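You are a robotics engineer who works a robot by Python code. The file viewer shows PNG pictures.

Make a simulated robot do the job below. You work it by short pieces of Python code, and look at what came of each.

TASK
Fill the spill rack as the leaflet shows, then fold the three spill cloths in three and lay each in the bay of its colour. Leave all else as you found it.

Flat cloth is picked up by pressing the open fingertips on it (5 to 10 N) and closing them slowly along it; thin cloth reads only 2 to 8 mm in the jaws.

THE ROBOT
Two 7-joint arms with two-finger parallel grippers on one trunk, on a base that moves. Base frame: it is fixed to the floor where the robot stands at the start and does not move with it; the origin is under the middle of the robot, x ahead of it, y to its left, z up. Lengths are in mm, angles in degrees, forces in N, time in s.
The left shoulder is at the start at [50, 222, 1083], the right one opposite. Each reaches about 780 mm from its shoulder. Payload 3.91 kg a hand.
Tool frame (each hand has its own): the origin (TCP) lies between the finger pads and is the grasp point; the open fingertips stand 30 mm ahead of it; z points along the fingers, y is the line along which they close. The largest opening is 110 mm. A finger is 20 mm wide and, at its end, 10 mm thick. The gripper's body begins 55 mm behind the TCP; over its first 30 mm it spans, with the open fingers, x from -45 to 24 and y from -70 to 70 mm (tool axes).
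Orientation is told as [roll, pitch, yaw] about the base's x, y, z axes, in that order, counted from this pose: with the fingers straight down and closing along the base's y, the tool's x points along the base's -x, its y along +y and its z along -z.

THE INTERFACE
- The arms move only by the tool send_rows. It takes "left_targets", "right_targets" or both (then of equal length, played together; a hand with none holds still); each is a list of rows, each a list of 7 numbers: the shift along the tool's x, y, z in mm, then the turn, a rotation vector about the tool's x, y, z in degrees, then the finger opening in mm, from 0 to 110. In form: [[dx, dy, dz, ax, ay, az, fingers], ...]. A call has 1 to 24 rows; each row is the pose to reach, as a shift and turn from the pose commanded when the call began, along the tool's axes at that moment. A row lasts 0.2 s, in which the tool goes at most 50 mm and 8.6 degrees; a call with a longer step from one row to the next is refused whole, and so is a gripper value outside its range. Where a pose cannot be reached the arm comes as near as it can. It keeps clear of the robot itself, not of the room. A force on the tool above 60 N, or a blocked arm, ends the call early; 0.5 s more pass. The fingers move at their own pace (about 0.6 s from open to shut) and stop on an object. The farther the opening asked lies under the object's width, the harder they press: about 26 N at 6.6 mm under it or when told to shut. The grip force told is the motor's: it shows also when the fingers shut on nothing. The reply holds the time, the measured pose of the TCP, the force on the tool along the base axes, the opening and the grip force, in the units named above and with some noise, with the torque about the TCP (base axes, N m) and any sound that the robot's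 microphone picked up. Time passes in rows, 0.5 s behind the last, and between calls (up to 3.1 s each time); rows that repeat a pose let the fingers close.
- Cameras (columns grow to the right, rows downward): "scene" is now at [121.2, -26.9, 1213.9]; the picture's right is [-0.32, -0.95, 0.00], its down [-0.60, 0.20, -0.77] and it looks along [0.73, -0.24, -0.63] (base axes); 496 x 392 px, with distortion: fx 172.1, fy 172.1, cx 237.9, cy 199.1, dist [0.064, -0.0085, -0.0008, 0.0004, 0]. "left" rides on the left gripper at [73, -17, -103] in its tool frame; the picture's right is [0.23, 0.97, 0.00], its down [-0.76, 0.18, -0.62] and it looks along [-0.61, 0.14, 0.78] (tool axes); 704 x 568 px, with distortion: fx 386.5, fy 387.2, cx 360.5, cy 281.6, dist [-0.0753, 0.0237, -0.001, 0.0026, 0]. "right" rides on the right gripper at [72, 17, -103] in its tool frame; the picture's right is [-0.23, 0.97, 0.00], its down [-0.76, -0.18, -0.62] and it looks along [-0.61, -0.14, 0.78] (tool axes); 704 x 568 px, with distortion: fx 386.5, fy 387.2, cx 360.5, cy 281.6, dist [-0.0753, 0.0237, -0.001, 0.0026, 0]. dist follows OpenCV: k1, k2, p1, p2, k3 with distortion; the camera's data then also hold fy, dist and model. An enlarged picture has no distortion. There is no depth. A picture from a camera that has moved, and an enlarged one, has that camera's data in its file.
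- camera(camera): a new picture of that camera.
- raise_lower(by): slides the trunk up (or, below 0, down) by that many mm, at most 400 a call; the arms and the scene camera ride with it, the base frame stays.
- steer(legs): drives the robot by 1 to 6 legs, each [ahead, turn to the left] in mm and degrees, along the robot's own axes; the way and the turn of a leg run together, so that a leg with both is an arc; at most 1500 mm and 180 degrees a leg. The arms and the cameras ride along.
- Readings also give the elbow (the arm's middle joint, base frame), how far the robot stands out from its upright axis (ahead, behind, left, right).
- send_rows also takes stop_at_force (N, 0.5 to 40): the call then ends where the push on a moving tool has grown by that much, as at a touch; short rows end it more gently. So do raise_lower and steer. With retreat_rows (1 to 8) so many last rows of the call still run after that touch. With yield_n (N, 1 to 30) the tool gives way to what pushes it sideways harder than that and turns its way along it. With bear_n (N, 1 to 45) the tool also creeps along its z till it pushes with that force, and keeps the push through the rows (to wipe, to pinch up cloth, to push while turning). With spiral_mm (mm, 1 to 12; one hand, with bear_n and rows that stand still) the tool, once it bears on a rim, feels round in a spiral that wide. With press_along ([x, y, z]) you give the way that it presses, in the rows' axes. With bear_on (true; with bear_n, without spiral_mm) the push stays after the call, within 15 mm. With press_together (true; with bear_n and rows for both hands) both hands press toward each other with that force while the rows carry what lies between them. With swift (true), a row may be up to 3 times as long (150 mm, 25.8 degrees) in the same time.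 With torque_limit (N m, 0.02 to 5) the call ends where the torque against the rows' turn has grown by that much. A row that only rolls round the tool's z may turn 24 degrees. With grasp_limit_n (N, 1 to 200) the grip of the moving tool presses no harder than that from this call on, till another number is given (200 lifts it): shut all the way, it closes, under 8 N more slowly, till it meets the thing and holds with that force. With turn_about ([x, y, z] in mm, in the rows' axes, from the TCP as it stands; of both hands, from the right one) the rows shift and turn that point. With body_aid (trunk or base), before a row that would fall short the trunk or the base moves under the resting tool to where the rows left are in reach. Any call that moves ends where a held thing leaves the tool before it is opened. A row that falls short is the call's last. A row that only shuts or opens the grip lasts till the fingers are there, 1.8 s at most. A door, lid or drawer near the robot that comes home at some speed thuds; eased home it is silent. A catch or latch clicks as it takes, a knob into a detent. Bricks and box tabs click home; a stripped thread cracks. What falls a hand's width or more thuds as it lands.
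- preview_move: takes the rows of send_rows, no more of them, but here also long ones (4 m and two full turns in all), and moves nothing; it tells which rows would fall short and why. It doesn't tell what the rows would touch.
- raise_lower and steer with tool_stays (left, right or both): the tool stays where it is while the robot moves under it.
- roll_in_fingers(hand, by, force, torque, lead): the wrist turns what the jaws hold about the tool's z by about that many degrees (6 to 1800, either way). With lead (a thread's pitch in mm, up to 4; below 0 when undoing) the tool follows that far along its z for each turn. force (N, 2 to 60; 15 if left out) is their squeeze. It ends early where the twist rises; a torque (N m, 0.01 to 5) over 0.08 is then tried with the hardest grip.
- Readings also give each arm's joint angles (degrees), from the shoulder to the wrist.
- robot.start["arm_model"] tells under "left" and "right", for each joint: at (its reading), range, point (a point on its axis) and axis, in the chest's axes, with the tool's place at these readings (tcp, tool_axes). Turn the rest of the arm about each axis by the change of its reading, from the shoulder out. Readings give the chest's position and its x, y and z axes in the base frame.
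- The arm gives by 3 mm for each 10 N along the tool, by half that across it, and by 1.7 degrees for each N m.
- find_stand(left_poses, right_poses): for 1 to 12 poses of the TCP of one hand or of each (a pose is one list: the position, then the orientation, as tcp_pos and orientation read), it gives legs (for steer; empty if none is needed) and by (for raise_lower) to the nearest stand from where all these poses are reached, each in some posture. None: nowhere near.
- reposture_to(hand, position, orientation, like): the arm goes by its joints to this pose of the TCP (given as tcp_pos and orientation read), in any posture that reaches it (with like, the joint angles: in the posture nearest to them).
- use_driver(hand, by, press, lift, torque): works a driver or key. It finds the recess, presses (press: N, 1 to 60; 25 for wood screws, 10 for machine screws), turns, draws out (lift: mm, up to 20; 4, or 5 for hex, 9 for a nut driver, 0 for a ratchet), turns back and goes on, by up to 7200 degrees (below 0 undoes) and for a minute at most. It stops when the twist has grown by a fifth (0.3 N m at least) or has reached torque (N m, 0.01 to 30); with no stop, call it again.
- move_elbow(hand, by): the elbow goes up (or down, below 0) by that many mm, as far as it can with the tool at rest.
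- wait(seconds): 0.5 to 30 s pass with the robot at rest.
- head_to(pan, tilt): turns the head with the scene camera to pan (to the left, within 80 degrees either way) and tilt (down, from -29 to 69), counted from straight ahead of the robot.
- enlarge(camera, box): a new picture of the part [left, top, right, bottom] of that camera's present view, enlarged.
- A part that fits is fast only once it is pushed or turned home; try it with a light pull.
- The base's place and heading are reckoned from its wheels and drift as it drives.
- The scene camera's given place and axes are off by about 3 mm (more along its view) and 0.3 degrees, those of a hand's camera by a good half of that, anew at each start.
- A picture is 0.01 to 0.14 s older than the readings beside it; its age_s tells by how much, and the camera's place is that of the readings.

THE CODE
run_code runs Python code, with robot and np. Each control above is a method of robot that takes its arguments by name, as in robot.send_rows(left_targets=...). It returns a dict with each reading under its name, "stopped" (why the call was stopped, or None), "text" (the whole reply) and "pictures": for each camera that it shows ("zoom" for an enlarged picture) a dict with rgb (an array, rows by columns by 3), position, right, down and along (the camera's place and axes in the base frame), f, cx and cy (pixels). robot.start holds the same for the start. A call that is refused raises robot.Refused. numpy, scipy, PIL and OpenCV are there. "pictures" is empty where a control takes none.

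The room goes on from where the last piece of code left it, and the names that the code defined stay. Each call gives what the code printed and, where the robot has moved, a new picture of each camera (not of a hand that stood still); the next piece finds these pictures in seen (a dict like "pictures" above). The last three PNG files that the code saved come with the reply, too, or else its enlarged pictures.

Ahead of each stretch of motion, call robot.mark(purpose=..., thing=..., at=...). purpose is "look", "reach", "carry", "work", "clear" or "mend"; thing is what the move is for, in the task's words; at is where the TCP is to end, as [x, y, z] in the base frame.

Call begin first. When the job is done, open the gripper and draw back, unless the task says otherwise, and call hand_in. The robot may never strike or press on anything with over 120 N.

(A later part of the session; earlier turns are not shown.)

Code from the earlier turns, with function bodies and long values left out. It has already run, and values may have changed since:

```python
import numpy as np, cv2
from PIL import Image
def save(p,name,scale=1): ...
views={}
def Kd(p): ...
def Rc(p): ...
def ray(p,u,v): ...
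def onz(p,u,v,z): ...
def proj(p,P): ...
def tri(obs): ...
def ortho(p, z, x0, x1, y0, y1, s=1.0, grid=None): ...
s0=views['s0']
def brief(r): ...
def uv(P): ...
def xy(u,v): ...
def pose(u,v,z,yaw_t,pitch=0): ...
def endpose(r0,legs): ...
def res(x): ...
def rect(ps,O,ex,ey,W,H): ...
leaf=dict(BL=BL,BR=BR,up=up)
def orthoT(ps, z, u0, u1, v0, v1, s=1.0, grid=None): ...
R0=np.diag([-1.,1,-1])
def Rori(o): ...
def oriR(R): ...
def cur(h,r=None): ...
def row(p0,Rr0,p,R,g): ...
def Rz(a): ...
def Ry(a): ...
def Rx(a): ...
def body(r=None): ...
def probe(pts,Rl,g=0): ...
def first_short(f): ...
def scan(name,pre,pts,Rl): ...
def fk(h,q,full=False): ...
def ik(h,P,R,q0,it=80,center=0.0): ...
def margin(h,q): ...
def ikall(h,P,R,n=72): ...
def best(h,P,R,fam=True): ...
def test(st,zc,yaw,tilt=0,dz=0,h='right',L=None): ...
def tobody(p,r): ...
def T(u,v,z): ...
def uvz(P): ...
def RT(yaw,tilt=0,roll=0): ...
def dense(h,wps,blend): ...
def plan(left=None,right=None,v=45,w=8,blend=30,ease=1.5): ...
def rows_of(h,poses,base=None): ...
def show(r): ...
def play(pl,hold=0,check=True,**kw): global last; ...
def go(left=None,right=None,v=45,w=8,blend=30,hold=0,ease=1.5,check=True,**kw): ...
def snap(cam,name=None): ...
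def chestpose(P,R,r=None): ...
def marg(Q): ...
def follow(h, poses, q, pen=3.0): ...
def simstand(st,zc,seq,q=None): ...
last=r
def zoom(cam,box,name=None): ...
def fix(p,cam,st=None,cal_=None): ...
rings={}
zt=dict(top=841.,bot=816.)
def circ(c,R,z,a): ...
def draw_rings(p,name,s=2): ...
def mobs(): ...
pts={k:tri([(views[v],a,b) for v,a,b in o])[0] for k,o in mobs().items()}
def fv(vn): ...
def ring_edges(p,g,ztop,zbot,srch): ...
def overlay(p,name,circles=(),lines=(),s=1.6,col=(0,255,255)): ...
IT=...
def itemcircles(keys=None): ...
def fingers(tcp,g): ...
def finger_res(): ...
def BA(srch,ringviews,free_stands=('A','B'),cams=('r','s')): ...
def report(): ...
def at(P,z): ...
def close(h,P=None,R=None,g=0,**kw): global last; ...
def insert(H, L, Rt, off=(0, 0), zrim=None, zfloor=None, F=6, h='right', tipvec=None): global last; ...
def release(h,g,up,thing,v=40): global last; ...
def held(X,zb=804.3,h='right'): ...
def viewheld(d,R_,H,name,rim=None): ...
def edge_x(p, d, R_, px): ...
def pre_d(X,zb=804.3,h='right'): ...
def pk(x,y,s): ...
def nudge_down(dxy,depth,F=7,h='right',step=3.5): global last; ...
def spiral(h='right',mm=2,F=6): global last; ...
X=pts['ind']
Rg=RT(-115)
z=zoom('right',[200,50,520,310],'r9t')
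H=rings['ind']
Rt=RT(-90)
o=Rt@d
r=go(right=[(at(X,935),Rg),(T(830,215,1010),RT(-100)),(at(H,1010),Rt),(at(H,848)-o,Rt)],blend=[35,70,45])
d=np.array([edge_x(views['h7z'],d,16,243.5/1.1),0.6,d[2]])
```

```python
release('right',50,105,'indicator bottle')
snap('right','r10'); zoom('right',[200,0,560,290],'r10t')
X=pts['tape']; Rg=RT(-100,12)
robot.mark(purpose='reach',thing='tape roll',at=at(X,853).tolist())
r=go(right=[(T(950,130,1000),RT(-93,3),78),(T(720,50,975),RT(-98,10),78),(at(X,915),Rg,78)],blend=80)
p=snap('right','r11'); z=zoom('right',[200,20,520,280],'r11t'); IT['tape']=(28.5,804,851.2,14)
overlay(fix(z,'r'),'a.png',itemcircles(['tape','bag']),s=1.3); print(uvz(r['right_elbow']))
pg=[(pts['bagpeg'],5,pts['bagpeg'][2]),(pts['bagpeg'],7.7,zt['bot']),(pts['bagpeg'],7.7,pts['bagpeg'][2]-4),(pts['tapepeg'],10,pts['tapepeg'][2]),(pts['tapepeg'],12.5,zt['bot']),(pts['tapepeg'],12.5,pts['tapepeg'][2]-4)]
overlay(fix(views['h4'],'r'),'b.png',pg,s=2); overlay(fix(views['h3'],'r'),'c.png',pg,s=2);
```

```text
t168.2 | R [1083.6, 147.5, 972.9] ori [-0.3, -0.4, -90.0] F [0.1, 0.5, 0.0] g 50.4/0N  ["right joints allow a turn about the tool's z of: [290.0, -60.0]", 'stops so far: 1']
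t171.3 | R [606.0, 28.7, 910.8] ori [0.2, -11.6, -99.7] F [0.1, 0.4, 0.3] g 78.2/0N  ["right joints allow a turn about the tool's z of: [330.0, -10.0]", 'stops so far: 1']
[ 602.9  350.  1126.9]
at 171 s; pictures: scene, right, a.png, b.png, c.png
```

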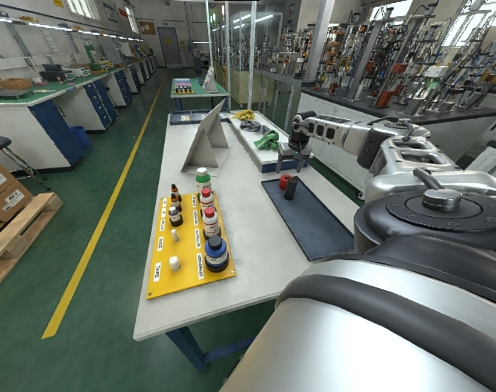

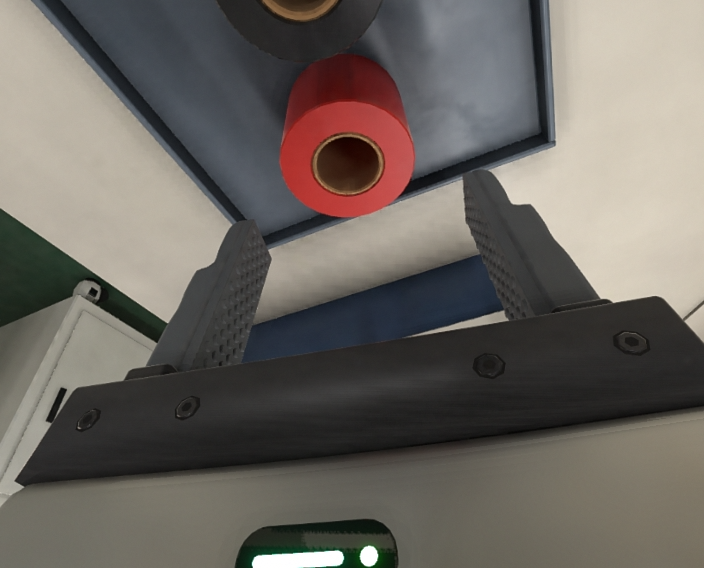

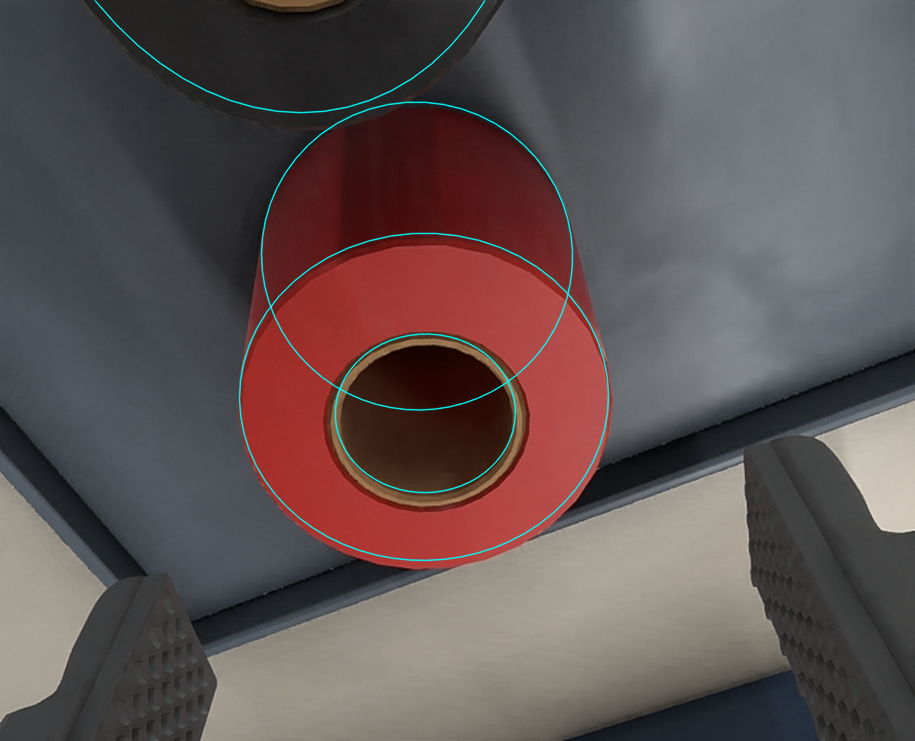

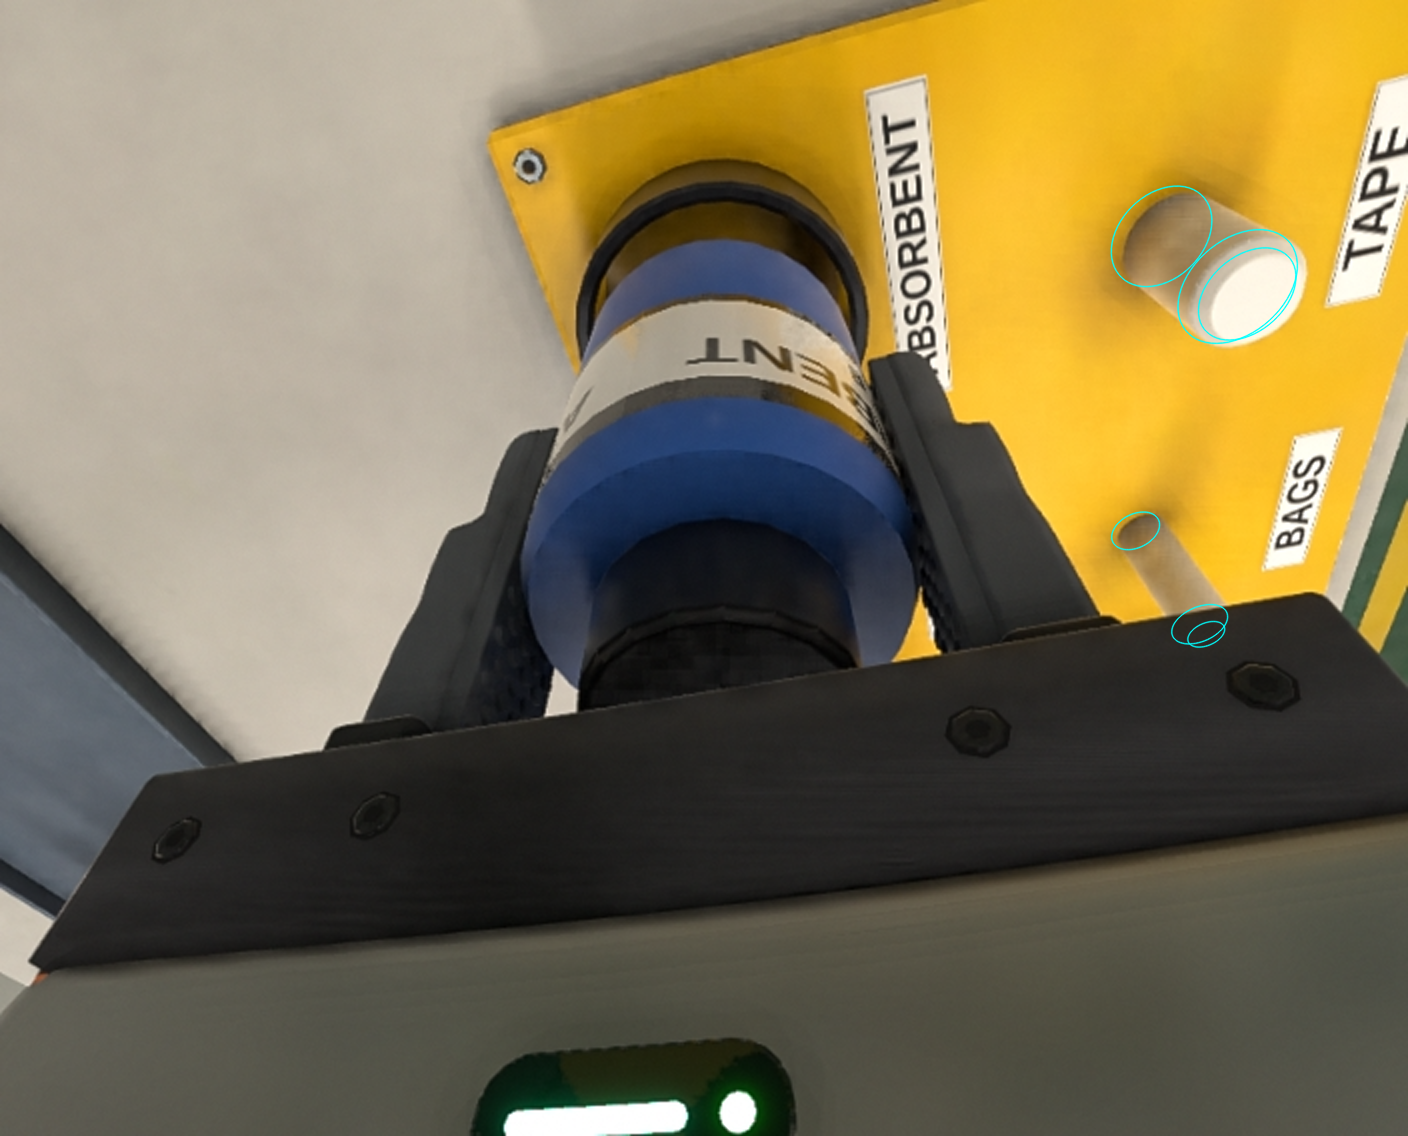

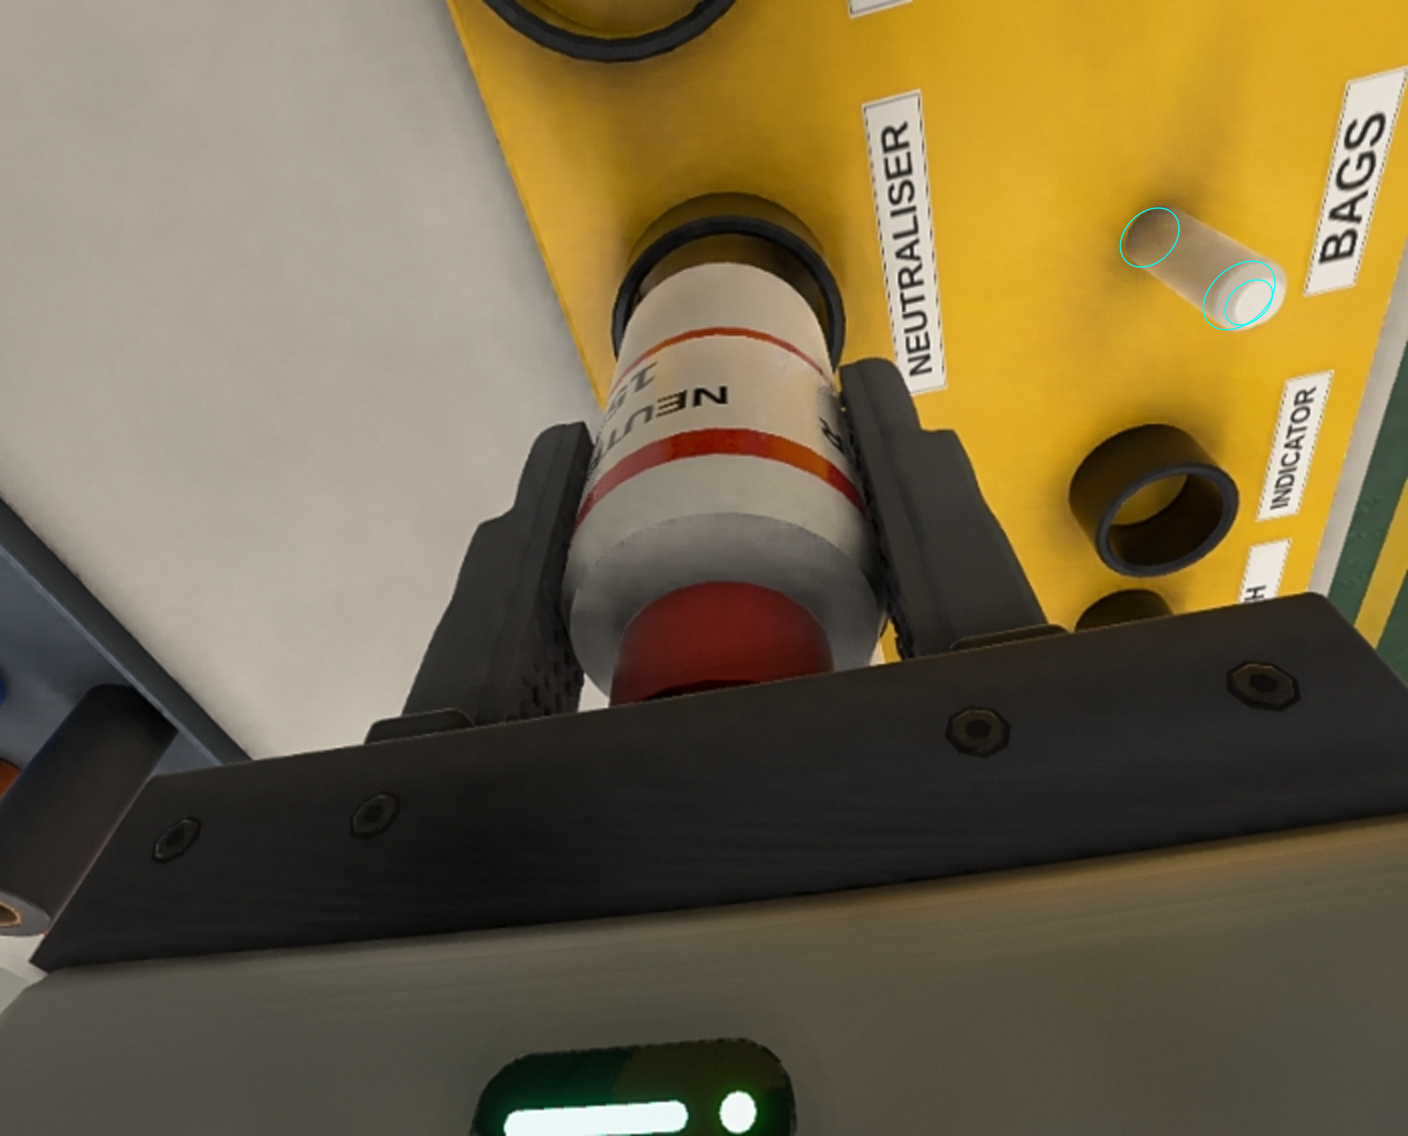

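```python
X=pts['tape']=pts['tape']+T(0,-0.7,0)
r=go(right=[(at(X,853),Rg,78)],v=28)
p=snap('right','g8'); d=pre_d(X)
assert np.linalg.norm(cur('right')[0][:2]-X[:2])<6 and not r['stopped']
r=close('right')
H=pts['tapepeg']+T(1.2,-0.4,0); Rt=RT(-90,12); o=Rt@d
robot.mark(purpose='carry',thing='tape roll',at=(at(H,810)-o).tolist())
r=go(right=[(at(X,915),Rg),(T(760,60,975),Rg),(T(900,250,1005),RT(-93,12)),(at(H,1000),Rt),(at(H,868)-o,Rt)],blend=[30,70,70,45])
P,R=cur('right'); B=P+R@d
viewheld(d,28.5,H,'h8',rim=[(H,12,zt['bot']),(H,12,846),(B,28.5,B[2]+47),(B,13.3,B[2]+47)])
```

```text
t172.5 | R [600.9, 23.6, 855.0] ori [0.0, -12.1, -100.2] F [0.9, 0.2, -0.1] g 78.2/0N  ["right joints allow a turn about the tool's z of: [330.0, 0.0]", 'stops so far: 1']
   before closing [13.9  2.1 48.9]
t173.5 | R [600.9, 23.6, 855.1] ori [0.0, -12.1, -100.1] F [0.0, 0.1, -0.4] g 57.3/26N  ["right joints allow a turn about the tool's z of: [330.0, 0.0]", 'stops so far: 1']
t177.4 | R [1079.6, 317.9, 917.0] ori [0.0, -12.3, -90.3] F [0.2, 0.3, -1.3] g 57.3/26N  ["right joints allow a turn about the tool's z of: [250.0, -100.0]", 'stops so far: 1']
   bottom [1079.6  321.1  866.3] holder [1078.8  321.7]
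at 177 s; pictures: scene, right, a.png
```

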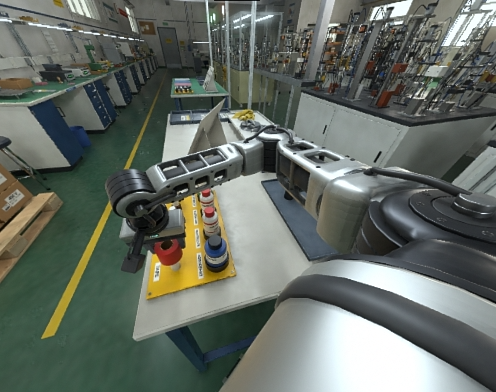

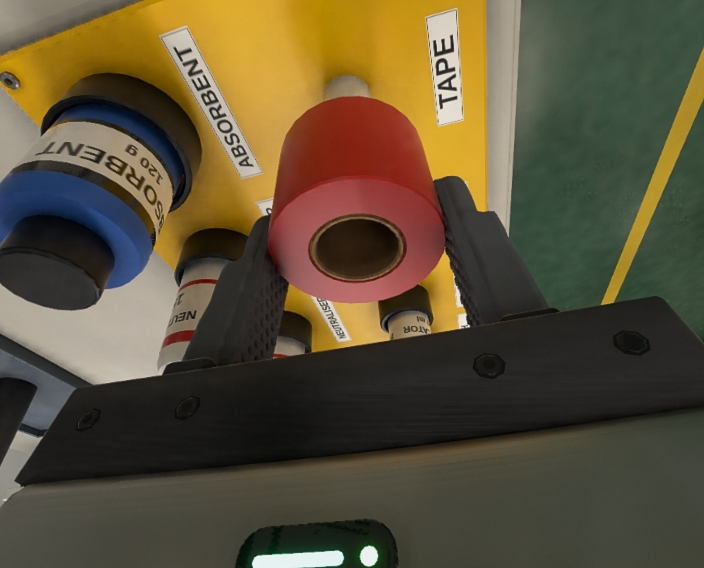

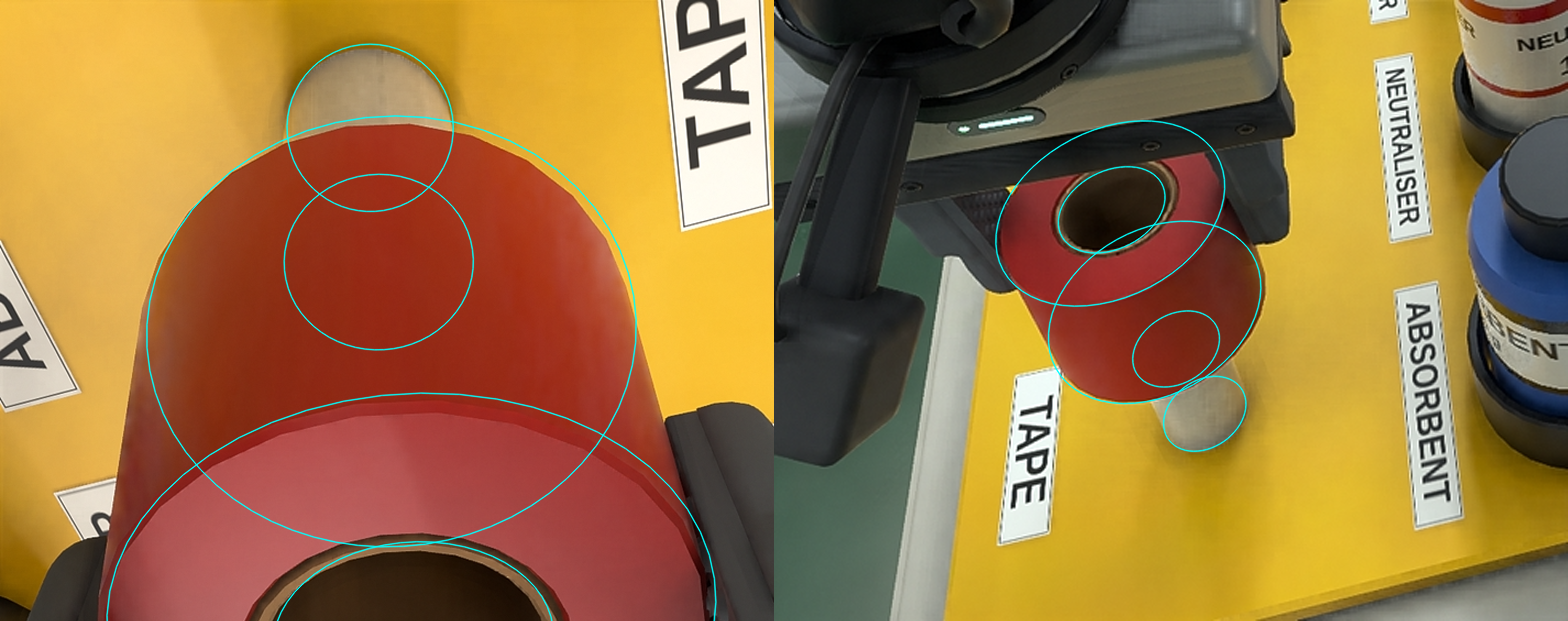

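```python
ex=R[:,0].copy(); ex[2]=0; ex/=np.linalg.norm(ex)
d=d+R.T@ex*(-1.0)+[0,-0.6,0]
dz=insert(at(H,0),None,Rt,tipvec=d,F=6,zrim=850.3)
```

```text
t180.7 | R [1080.6, 318.4, 861.1] ori [0.0, -11.8, -89.8] F [0.0, 0.5, 1.0] g 57.3/26N stopped in row 13 (right hand): the force on the tool changed by as much as was asked; the commanded pose now lies on the row's line, as far along as the tool got ["right joints allow a turn about the tool's z of: [260.0, -110.0]", 'stops so far: 1', "stopped in row 13 (right hand): the force on the tool changed by as much as was asked; the commanded pose now lies on the row's line, as far along as the tool got"]
   bottom [1080.   321.   810.4] holder [1078.8  321.7  809.4]
at 181 s; pictures: scene, right
```

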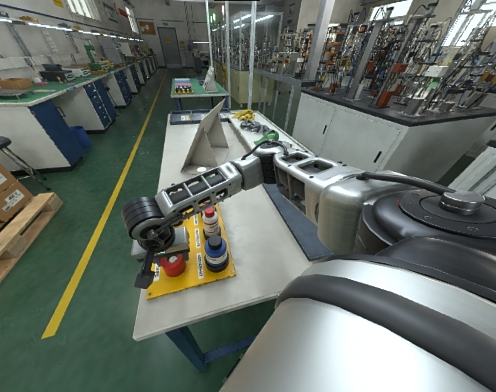

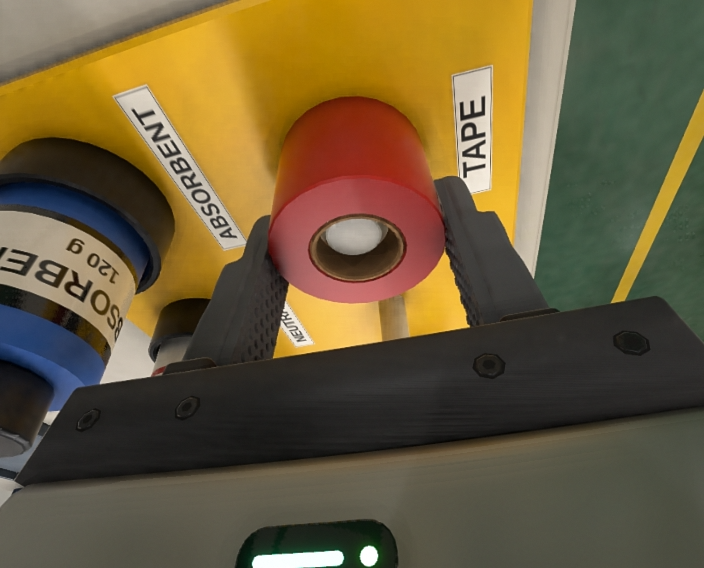

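```python
release('right',76,110,'tape roll')
X=pts['bag']; Rg=RT(-100); IT['bag']=(19.5,804,893.6,9)
robot.mark(purpose='reach',thing='bag roll',at=at(X,872).tolist())
r=go(right=[(T(950,290,990),RT(-93,6),60),(T(740,150,985),RT(-98,0),60),(at(X,948),Rg,60)],blend=80)
p=snap('right','r12'); z=zoom('right',[200,50,520,310],'r12t')
overlay(fix(z,'r'),'a.png',itemcircles(['bag']),s=1.3); print(uvz(r['right_elbow']))
```

```text
t182.3 | R [1081.3, 318.5, 970.2] ori [0.0, -11.8, -89.8] F [1.8, 0.6, 0.2] g 76.4/0N  ["right joints allow a turn about the tool's z of: [240.0, -100.0]", 'stops so far: 1']
t185.4 | R [621.7, 100.8, 947.4] ori [0.0, 0.1, -99.9] F [0.0, -0.1, -1.2] g 60.1/0N  ["right joints allow a turn about the tool's z of: [320.0, -10.0]", 'stops so far: 1']
[ 568.2  385.7 1147.4]
at 185 s; pictures: scene, right, a.png
```

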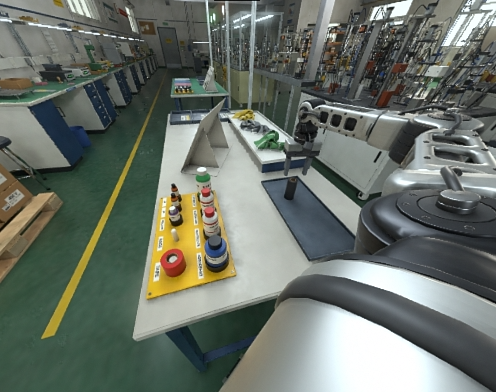

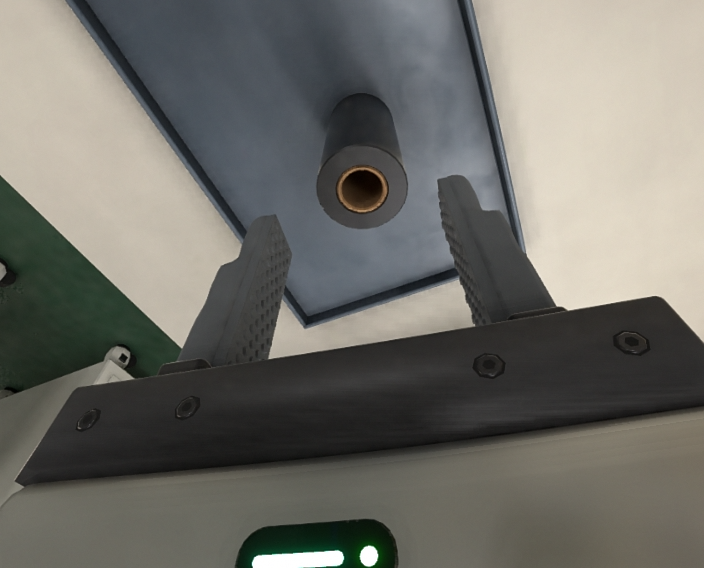

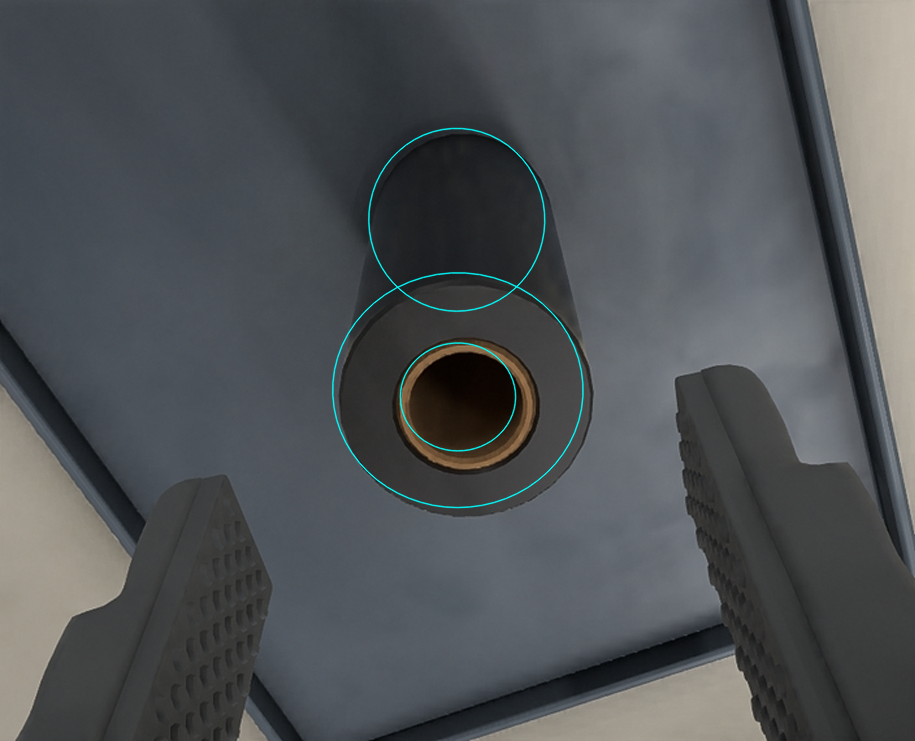

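```python
X=pts['bag']=onz(fix(z,'r'),*pk(466,406,1.3),893.6); print(uvz(X))
r=go(right=[(at(X,868),Rg,60)],v=30)
p=snap('right','g9'); d=pre_d(X)
assert np.linalg.norm(cur('right')[0][:2]-X[:2])<6 and not r['stopped']
r=close('right')
H=pts['bagpeg']+T(1.0,-0.3,0); Rt=RT(-90); o=Rt@d
robot.mark(purpose='carry',thing='bag roll',at=(at(H,810)-o).tolist())
r=go(right=[(at(X,940),Rg),(T(850,180,1020),RT(-95)),(at(H,1020),Rt),(at(H,875)-o,Rt)],blend=[35,70,40])
P,R=cur('right'); B=P+R@d
viewheld(d,19.5,H,'h9',rim=[(H,7.7,zt['bot']),(H,7.7,854),(B,19.5,B[2]+89.3),(B,9,B[2]+89.3)])
overlay(fix(zoom('right',[200,60,520,320],'h9w'),'r'),'b.png',[(B,19.5,B[2]),(H,7.7,zt['bot']),(B,19.5,B[2]+89.3),(B,9,B[2]+89.3)],s=1.3);
```

```text
[624.3 101.1 893.6]
t186.5 | R [627.1, 102.7, 868.9] ori [0.1, -0.1, -100.1] F [0.3, 1.3, -0.2] g 60.1/0N  ["right joints allow a turn about the tool's z of: [320.0, -10.0]", 'stops so far: 1']
   before closing [-1.9 -2.6 64.6]
t187.5 | R [627.0, 102.8, 868.7] ori [0.1, -0.1, -100.1] F [0.1, -0.2, -0.5] g 38.6/25N  ["right joints allow a turn about the tool's z of: [320.0, -10.0]", 'stops so far: 1']
t191.0 | R [1079.6, 228.3, 939.1] ori [-0.2, 0.0, -90.0] F [0.7, 0.1, -1.1] g 38.6/26N  ["right joints allow a turn about the tool's z of: [270.0, -70.0]", 'stops so far: 1']
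   bottom [1079.4  226.3  874.5] holder [1081.3  225.7]
at 191 s; pictures: scene, right, a.png, b.png
```

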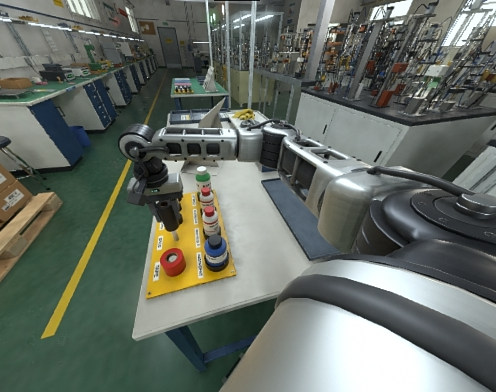

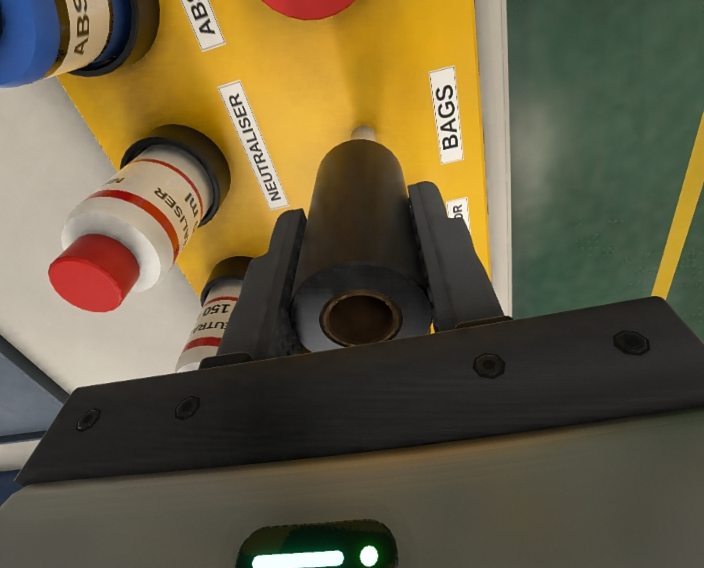

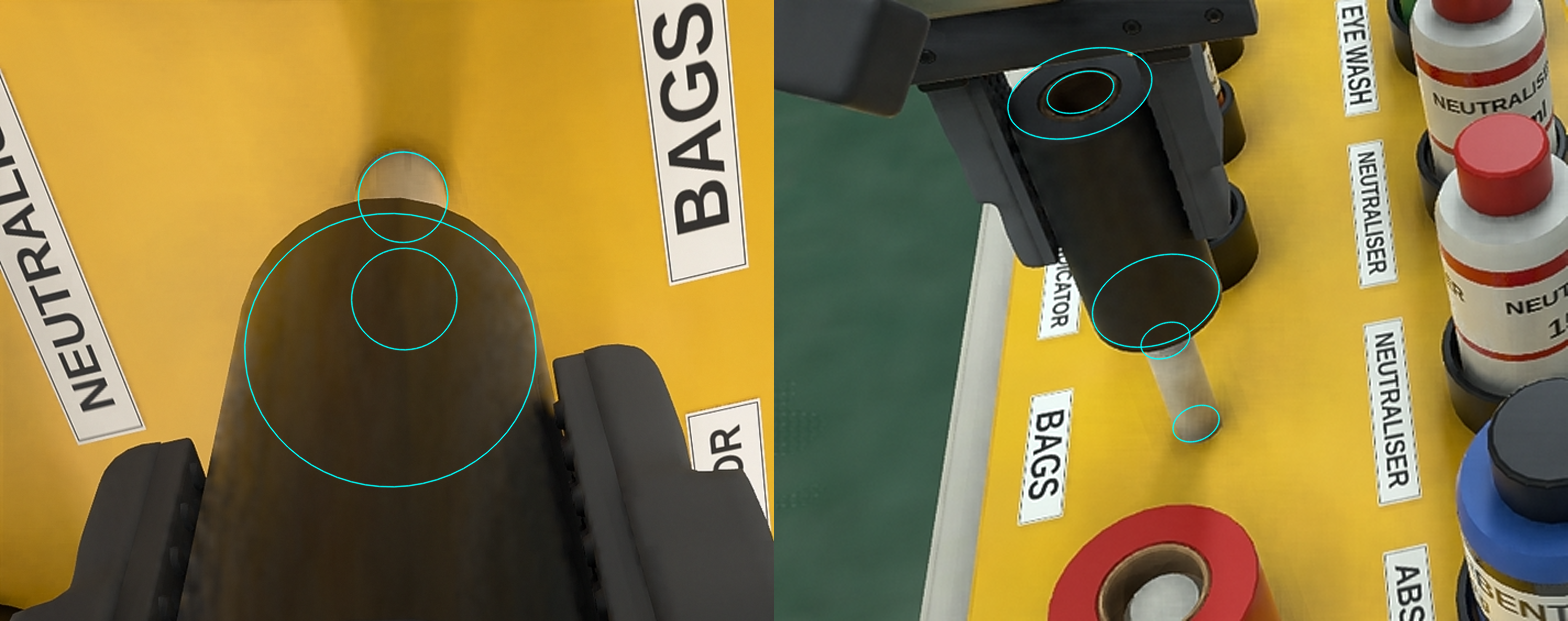

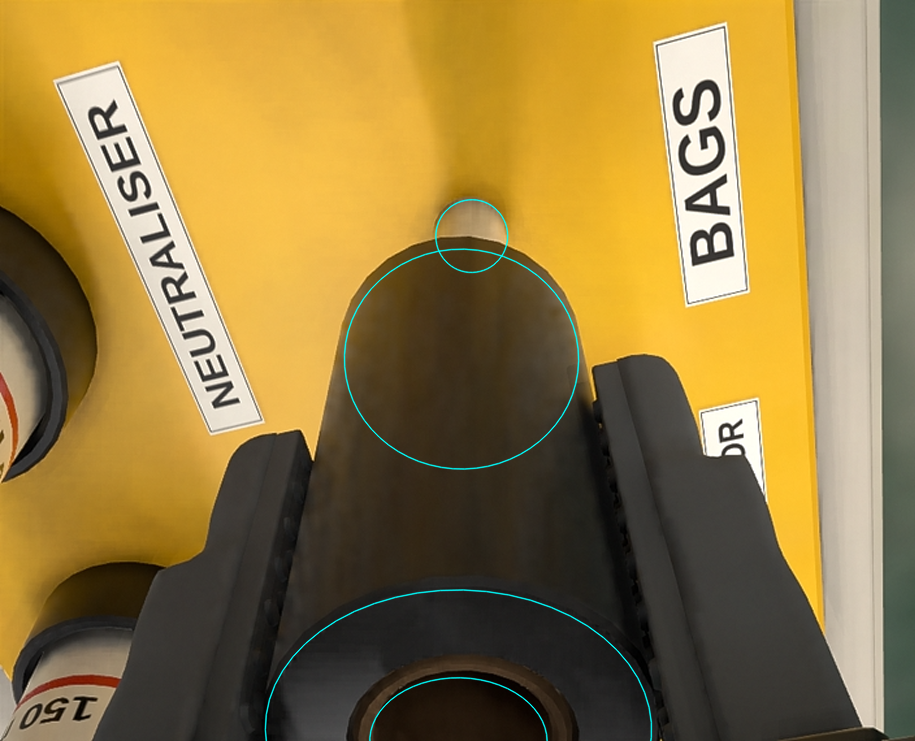

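```python
d=np.array([edge_x(views['h9z'],d,19.7,198/1.1),-0.1,d[2]]); print(d)
Rt=RT(-90,0.8)
dz=insert(at(H,0),None,Rt,tipvec=d,F=6,zrim=858)
```

```text
[-0.22781224 -0.1        64.59906069]
t194.8 | R [1082.9, 226.3, 874.2] ori [0.1, -0.9, -89.8] F [0.1, 0.8, 0.2] g 38.6/26N stopped in row 15 (right hand): the force on the tool changed by as much as was asked; the commanded pose now lies on the row's line, as far along as the tool got ["right joints allow a turn about the tool's z of: [270.0, -70.0]", 'stops so far: 1', "stopped in row 15 (right hand): the force on the tool changed by as much as was asked; the commanded pose now lies on the row's line, as far along as the tool got"]
   bottom [1082.9  225.1  809.6] holder [1081.3  225.7  809.4]
at 195 s; pictures: scene, right
```

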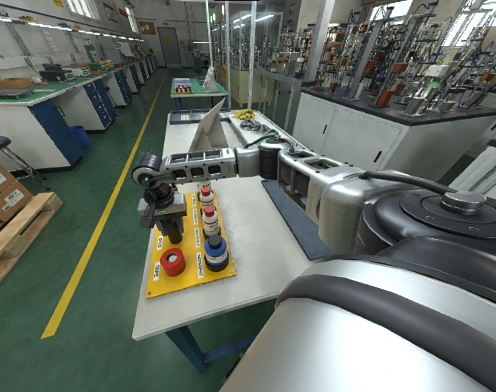

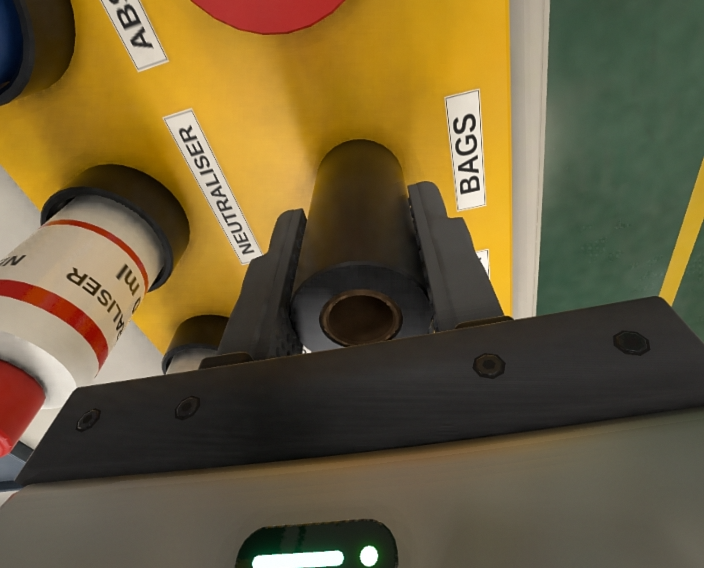

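```python
release('right',60,215,'bag roll')
z=zoom('scene',[125,162,275,302],'rack_done'); save(z,'a.png',2)
z=zoom('scene',[215,98,315,176],'cl0'); save(z,'b.png',2)
print(last['text'])
```

```text
t197.2 | R [1083.7, 227.0, 1089.2] ori [0.1, -0.9, -89.8] F [0.3, -0.3, -0.1] g 60.4/0N  ["right joints allow a turn about the tool's z of: [270.0, -70.0]", 'stops so far: 1']
t: 197.2
left_tcp_pos: [1445.7, 35.8, 1099.1]
left_orientation: [0.0, 0.1, -73.1]
left_wrist_force: [0.6, 0.3, -0.5]
left_moment: [-0.03, -0.02, 0.0]
left_grip_width: 109.8
left_grip_force: 0.1
left_joint angles: [101.1, 35.4, -79.7, 81.8, -83.1, 107.7, -131.7]
left_elbow: [1574.3, 277.8, 1201.2]
right_tcp_pos: [1105.7, -57.3, 1089.2]
right_orientation: [0.1, -0.9, -104.6]
right_wrist_force: [0.3, -0.3, -0.1]
right_moment: [-0.01, -0.03, 0.02]
right_grip_width: 60.4
right_grip_force: 0.0
right_joint angles: [103.3, 34.4, -84.5, 85.7, -80.7, 103.5, -95.7]
right_elbow: [852.3, 61.0, 1208.2]
right joints allow a turn about the tool's z of: [270.0, -70.0]
trunk travel left (down, up): [-389.0, 93.0]
robot x, y, heading: [1122.3, 453.1, -73.2]
stands out: [544.0, 293.0, 447.0, 439.0]
chest position: [1121.6, 455.2, 1148.1]
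chest axes: [[0.2903, -0.9569, 0.0], [0.9569, 0.2903, 0.0], [0.0, 0.0, 1.0]]
head pan, tilt: [-45.0, 40.1]
stops so far: 1
at 197 s; pictures: scene, right, a.png, b.png
```

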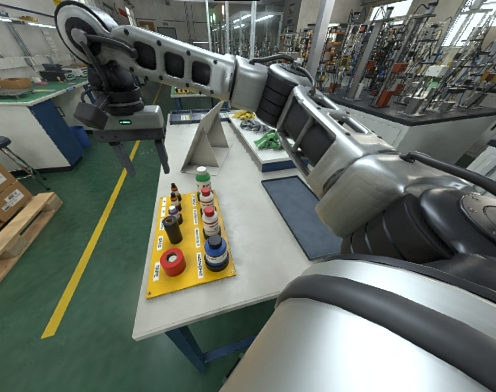

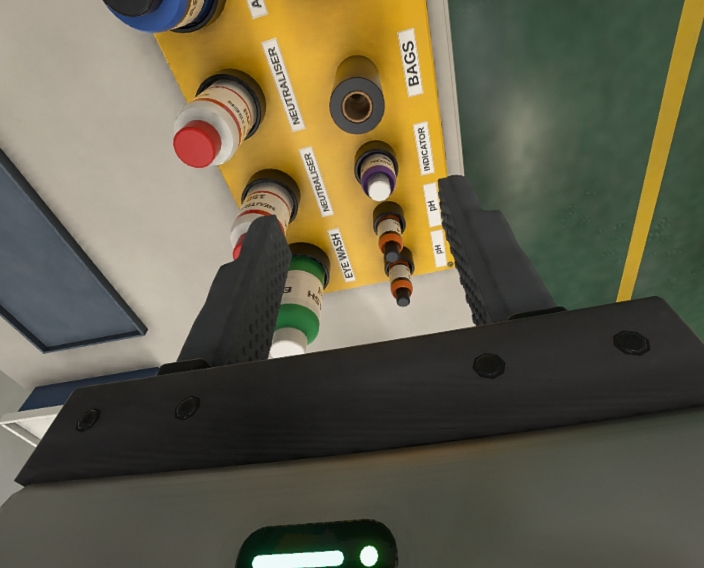

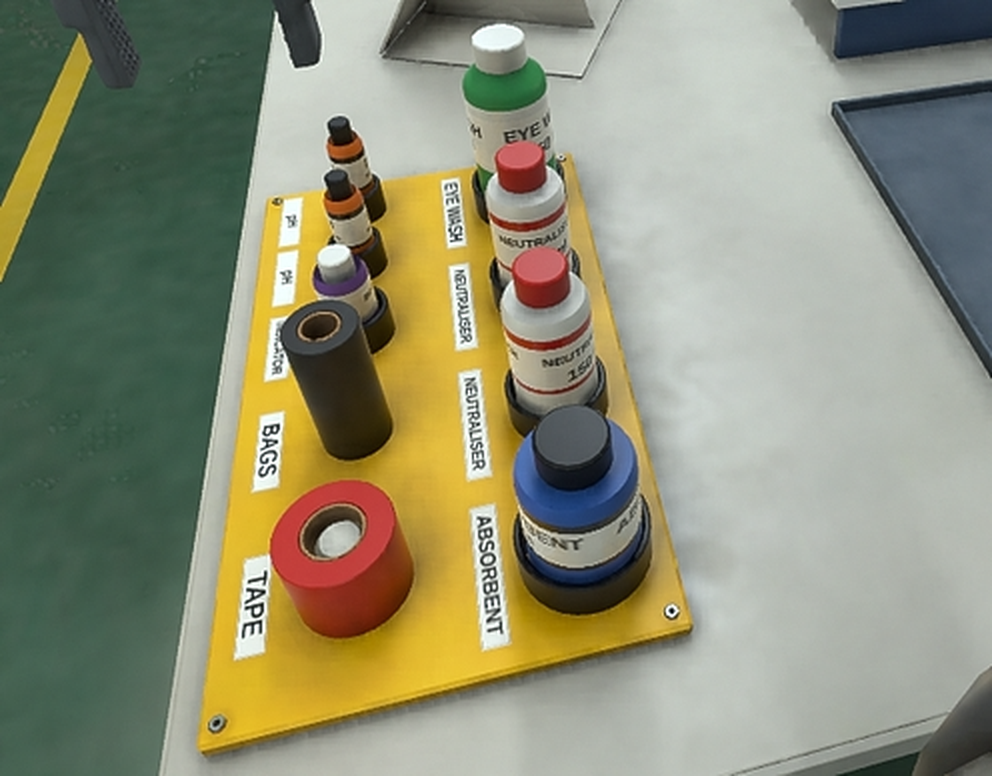

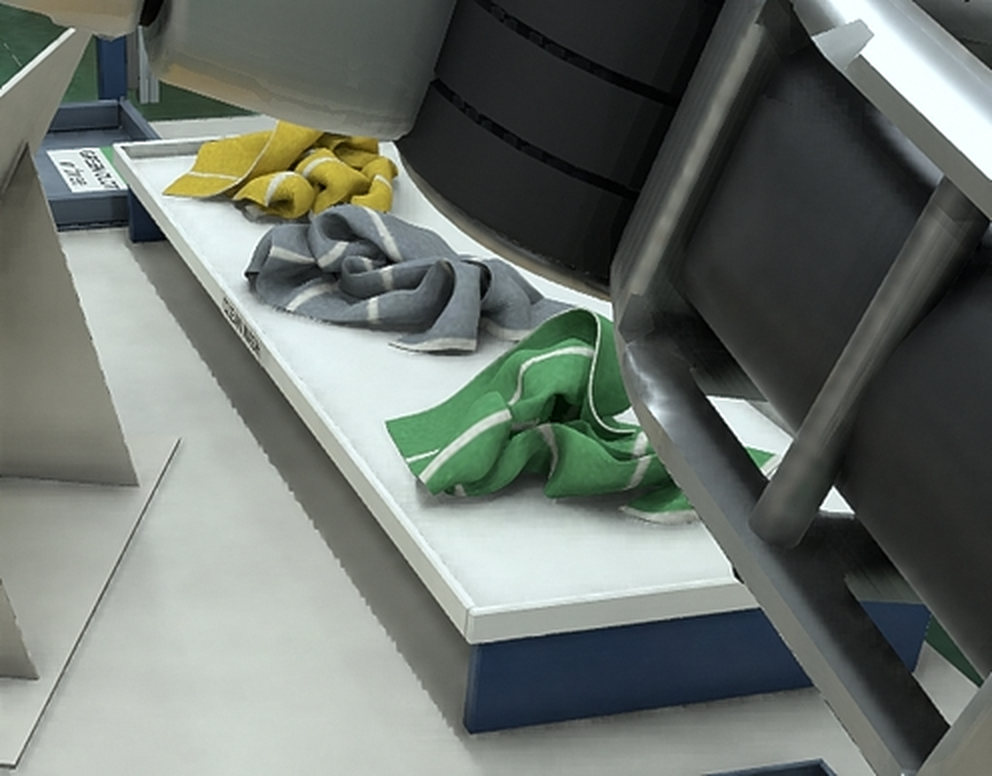

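```python
c,Rb=body(); p0,Rr=cur('right')
def scan2(az,z,yaw,tilt=0,r0=380,r1=150):
    a=np.radians(az); e=np.array([np.cos(a),np.sin(a),0]); Rl=Rz(yaw)@Ry(-tilt)@R0
    pre=[[420,-250,950],list(e*430+[0,0,z])]; rs=list(range(r0,r1,-11)); pts_=[list(e*r+[0,0,z]) for r in rs]
    f=probe(pre+pts_,Rl); k,t=first_short(f)
    print(az,z,yaw,None if k is None else (rs[k-3] if k>2 else 'pre'),t[t.find('('):][:70])
for z in (690,):
    for az in (0,-20,-40,-60,-75,-90): scan2(az,z,az)
for az in (0,-20,-40,-60,-75,-90): scan2(az,600,az)
for az in (0,-20,-40,-60,-75,-90): scan2(az,500,az)
```

```text
0 690 0 193 (row 20: the arm would meet the robot's body; short by 7.0 mm and 0.0 
-20 690 -20 193 (row 20: the arm would meet the robot's body; short by 8.0 mm and 0.0 
-40 690 -40 237 (row 16: the arm would meet the robot's body; short by 13.0 mm and 0.0
-60 690 -60 270 (row 13: the arm would meet the robot's body; short by 7.0 mm and 0.0 
-75 690 -75 369 (row 4: joint 5 at its end (1 is at the shoulder); short by 4.0 mm and
-90 690 -90 pre (row 2: joint 3, 5 at its end (1 is at the shoulder); short by 33.0 mm
0 600 0 248 (row 15: the arm would meet the robot's body; short by 5.0 mm and 0.0 
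-20 600 -20 248 (row 15: the arm would meet the robot's body; short by 11.0 mm and 0.0
-40 600 -40 281 (row 12: the arm would meet the robot's body; short by 8.0 mm and 0.0 
-60 600 -60 314 (row 9: the arm would meet the robot's body; short by 13.0 mm and 0.0 
-75 600 -75 303 (row 10: joint 5 at its end (1 is at the shoulder); short by 6.0 mm an
-90 600 -90 pre (row 2: joint 5 at its end (1 is at the shoulder); short by 126.0 mm a
0 500 0 pre (row 2: the arm is stretched; short by 59.0 mm and 0.0 degrees; no cle
-20 500 -20 248 (row 15: the arm would meet the robot's body; short by 13.0 mm and 0.0
-40 500 -40 281 (row 12: the arm would meet the robot's body; short by 10.0 mm and 0.0
-60 500 -60 325 (row 8: the arm would meet the robot's body; short by 7.0 mm and 0.0 d
-75 500 -75 303 (row 10: joint 5 at its end (1 is at the shoulder); short by 9.0 mm an
-90 500 -90 292 (row 11: the arm would meet the robot's body; short by 4.0 mm and 0.0
at 197 s; pictures: scene
```

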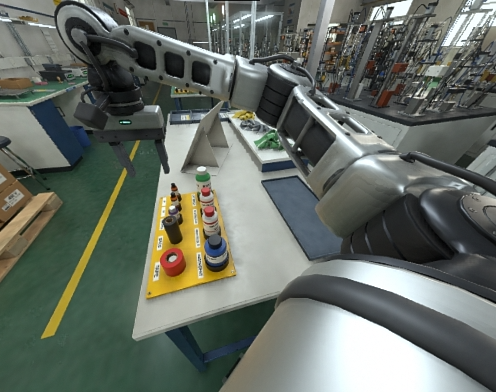

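```python
c0=fix(views['cl0'],'s')
print('shelf foot',uvz(onz(c0,*pk(470,733,2),801)))
for z in (860,868,875): print(z,'shelf corner',uvz(onz(c0,*pk(470,611,2),z)),uvz(onz(c0,*pk(114,144,2),z)))
for z in (868,885,900): print(z,'green corner',uvz(onz(c0,*pk(387,421,2),z)),'yellow corner',uvz(onz(c0,*pk(164,194,2),z)),'grey corner',uvz(onz(c0,*pk(392,345,2),z)))
Image.fromarray(orthoT([c0],880,380,760,-1000,-50,1.4,100)).save('a.png')
Image.fromarray(orthoT([s0,views['sR']][:1],880,380,760,-1000,-50,1.4,100)).save('b.png')
for k in ('BL','BR'): print(k,uvz(leaf[k]),uvz(leaf[k]+leaf['up']))
```

```text
shelf foot [ 667.2 -112.1  801. ]
860 shelf corner [ 665.9 -132.6  860. ] [  683.6 -1028.6   860. ]
868 shelf corner [ 671.7 -118.3  868. ] [ 689.1 -997.   868. ]
875 shelf corner [ 676.8 -105.8  875. ] [ 693.9 -969.4  875. ]
868 green corner [ 640.3 -356.8  868. ] yellow corner [ 676.7 -842.   868. ] grey corner [ 599.2 -477.7  868. ]
885 green corner [ 654.  -316.5  885. ] yellow corner [ 688.9 -781.4  885. ] grey corner [ 614.6 -432.4  885. ]
900 green corner [ 666.1 -280.9  900. ] yellow corner [ 699.6 -728.   900. ] grey corner [ 628.2 -392.4  900. ]
BL [ 904.  -569.6  812. ] [ 769.5 -513.3 1070.1]
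BR [1060.4 -196.5  812. ] [ 925.9 -140.1 1070.1]
at 197 s; pictures: a.png, b.png
```

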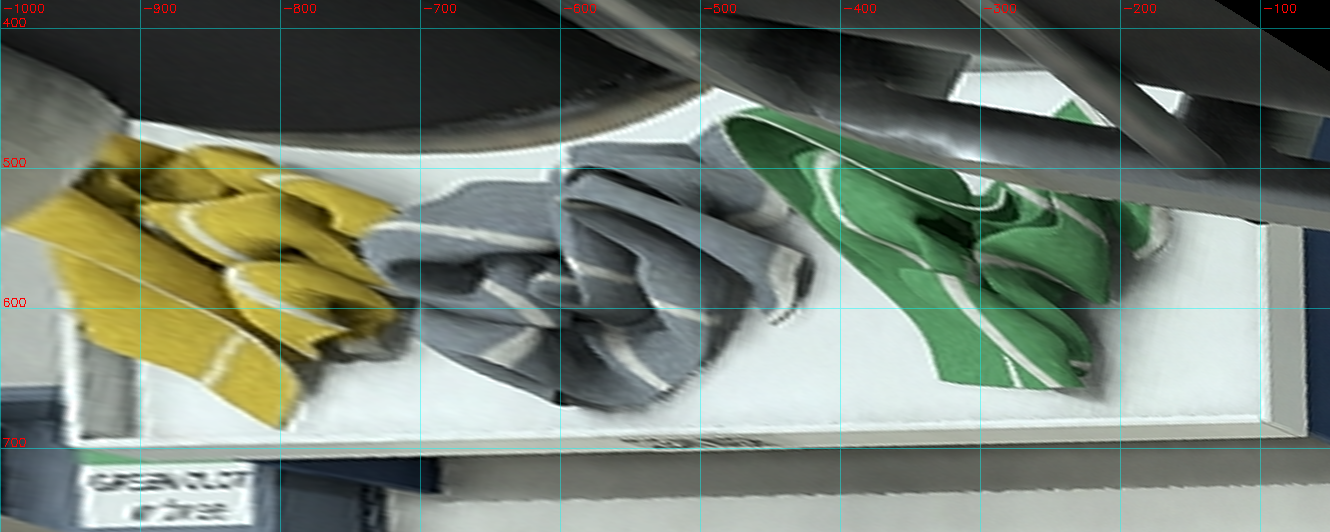

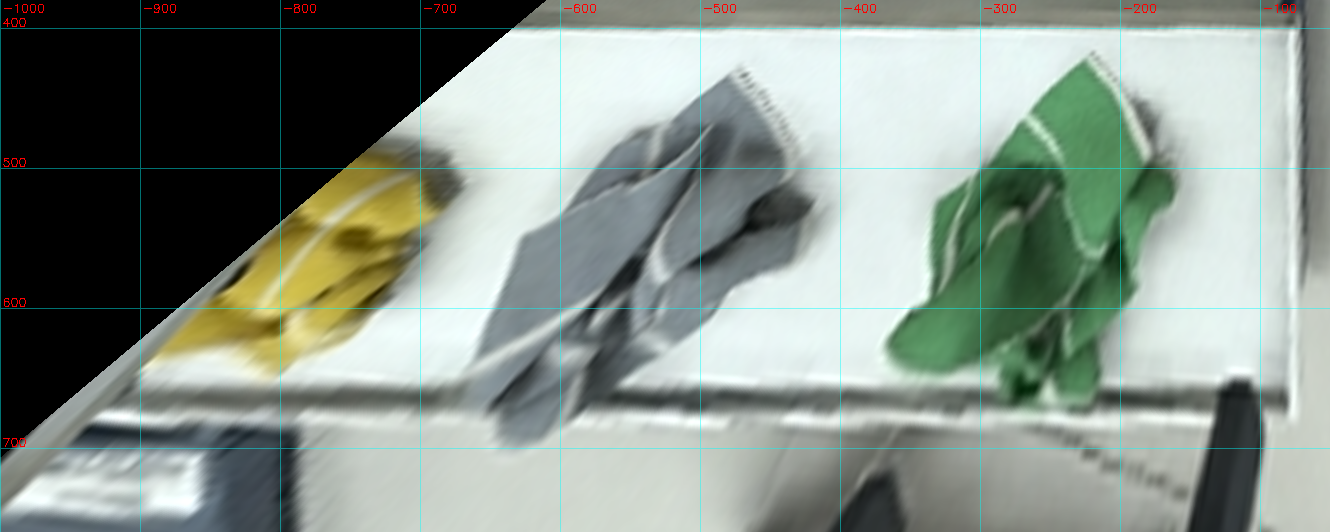

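```python
here=last['robot x, y, heading']
legs=[[-110,58.4],[280,0],[520,-90],[160,0],[190,-14]]
for k in range(1,6):
    e=endpose(here,legs[:k]); print(uv(e),round(e[2]+14.8,1))
robot.mark(purpose='reach',thing='green cloth',at=T(660,-290,895).tolist())
r=robot.raise_lower(by=80); last=r
r=robot.steer(legs=legs[:4]); last=r; show(r)
print(uv(r['robot x, y, heading']),r['robot x, y, heading'][2]+14.8)
snap('scene','k1'); save(views['k1'],'a.png',2)
```

```text
[877. 776.] -0.0
[1157.  776.] -0.0
[1488.  445.] -90.0
[1488.  285.] -90.0
[1465.   97.] -104.0
t208.4 | R [1297.7, -202.2, 1168.3] ori [0.0, -0.9, -122.2] F [-0.8, -0.4, -0.8] g 60.4/0N  ['stops so far: 1', 'cut short: leg 3']
[1467.  279.] -90.9
at 208 s; pictures: scene, right, left, a.png
```

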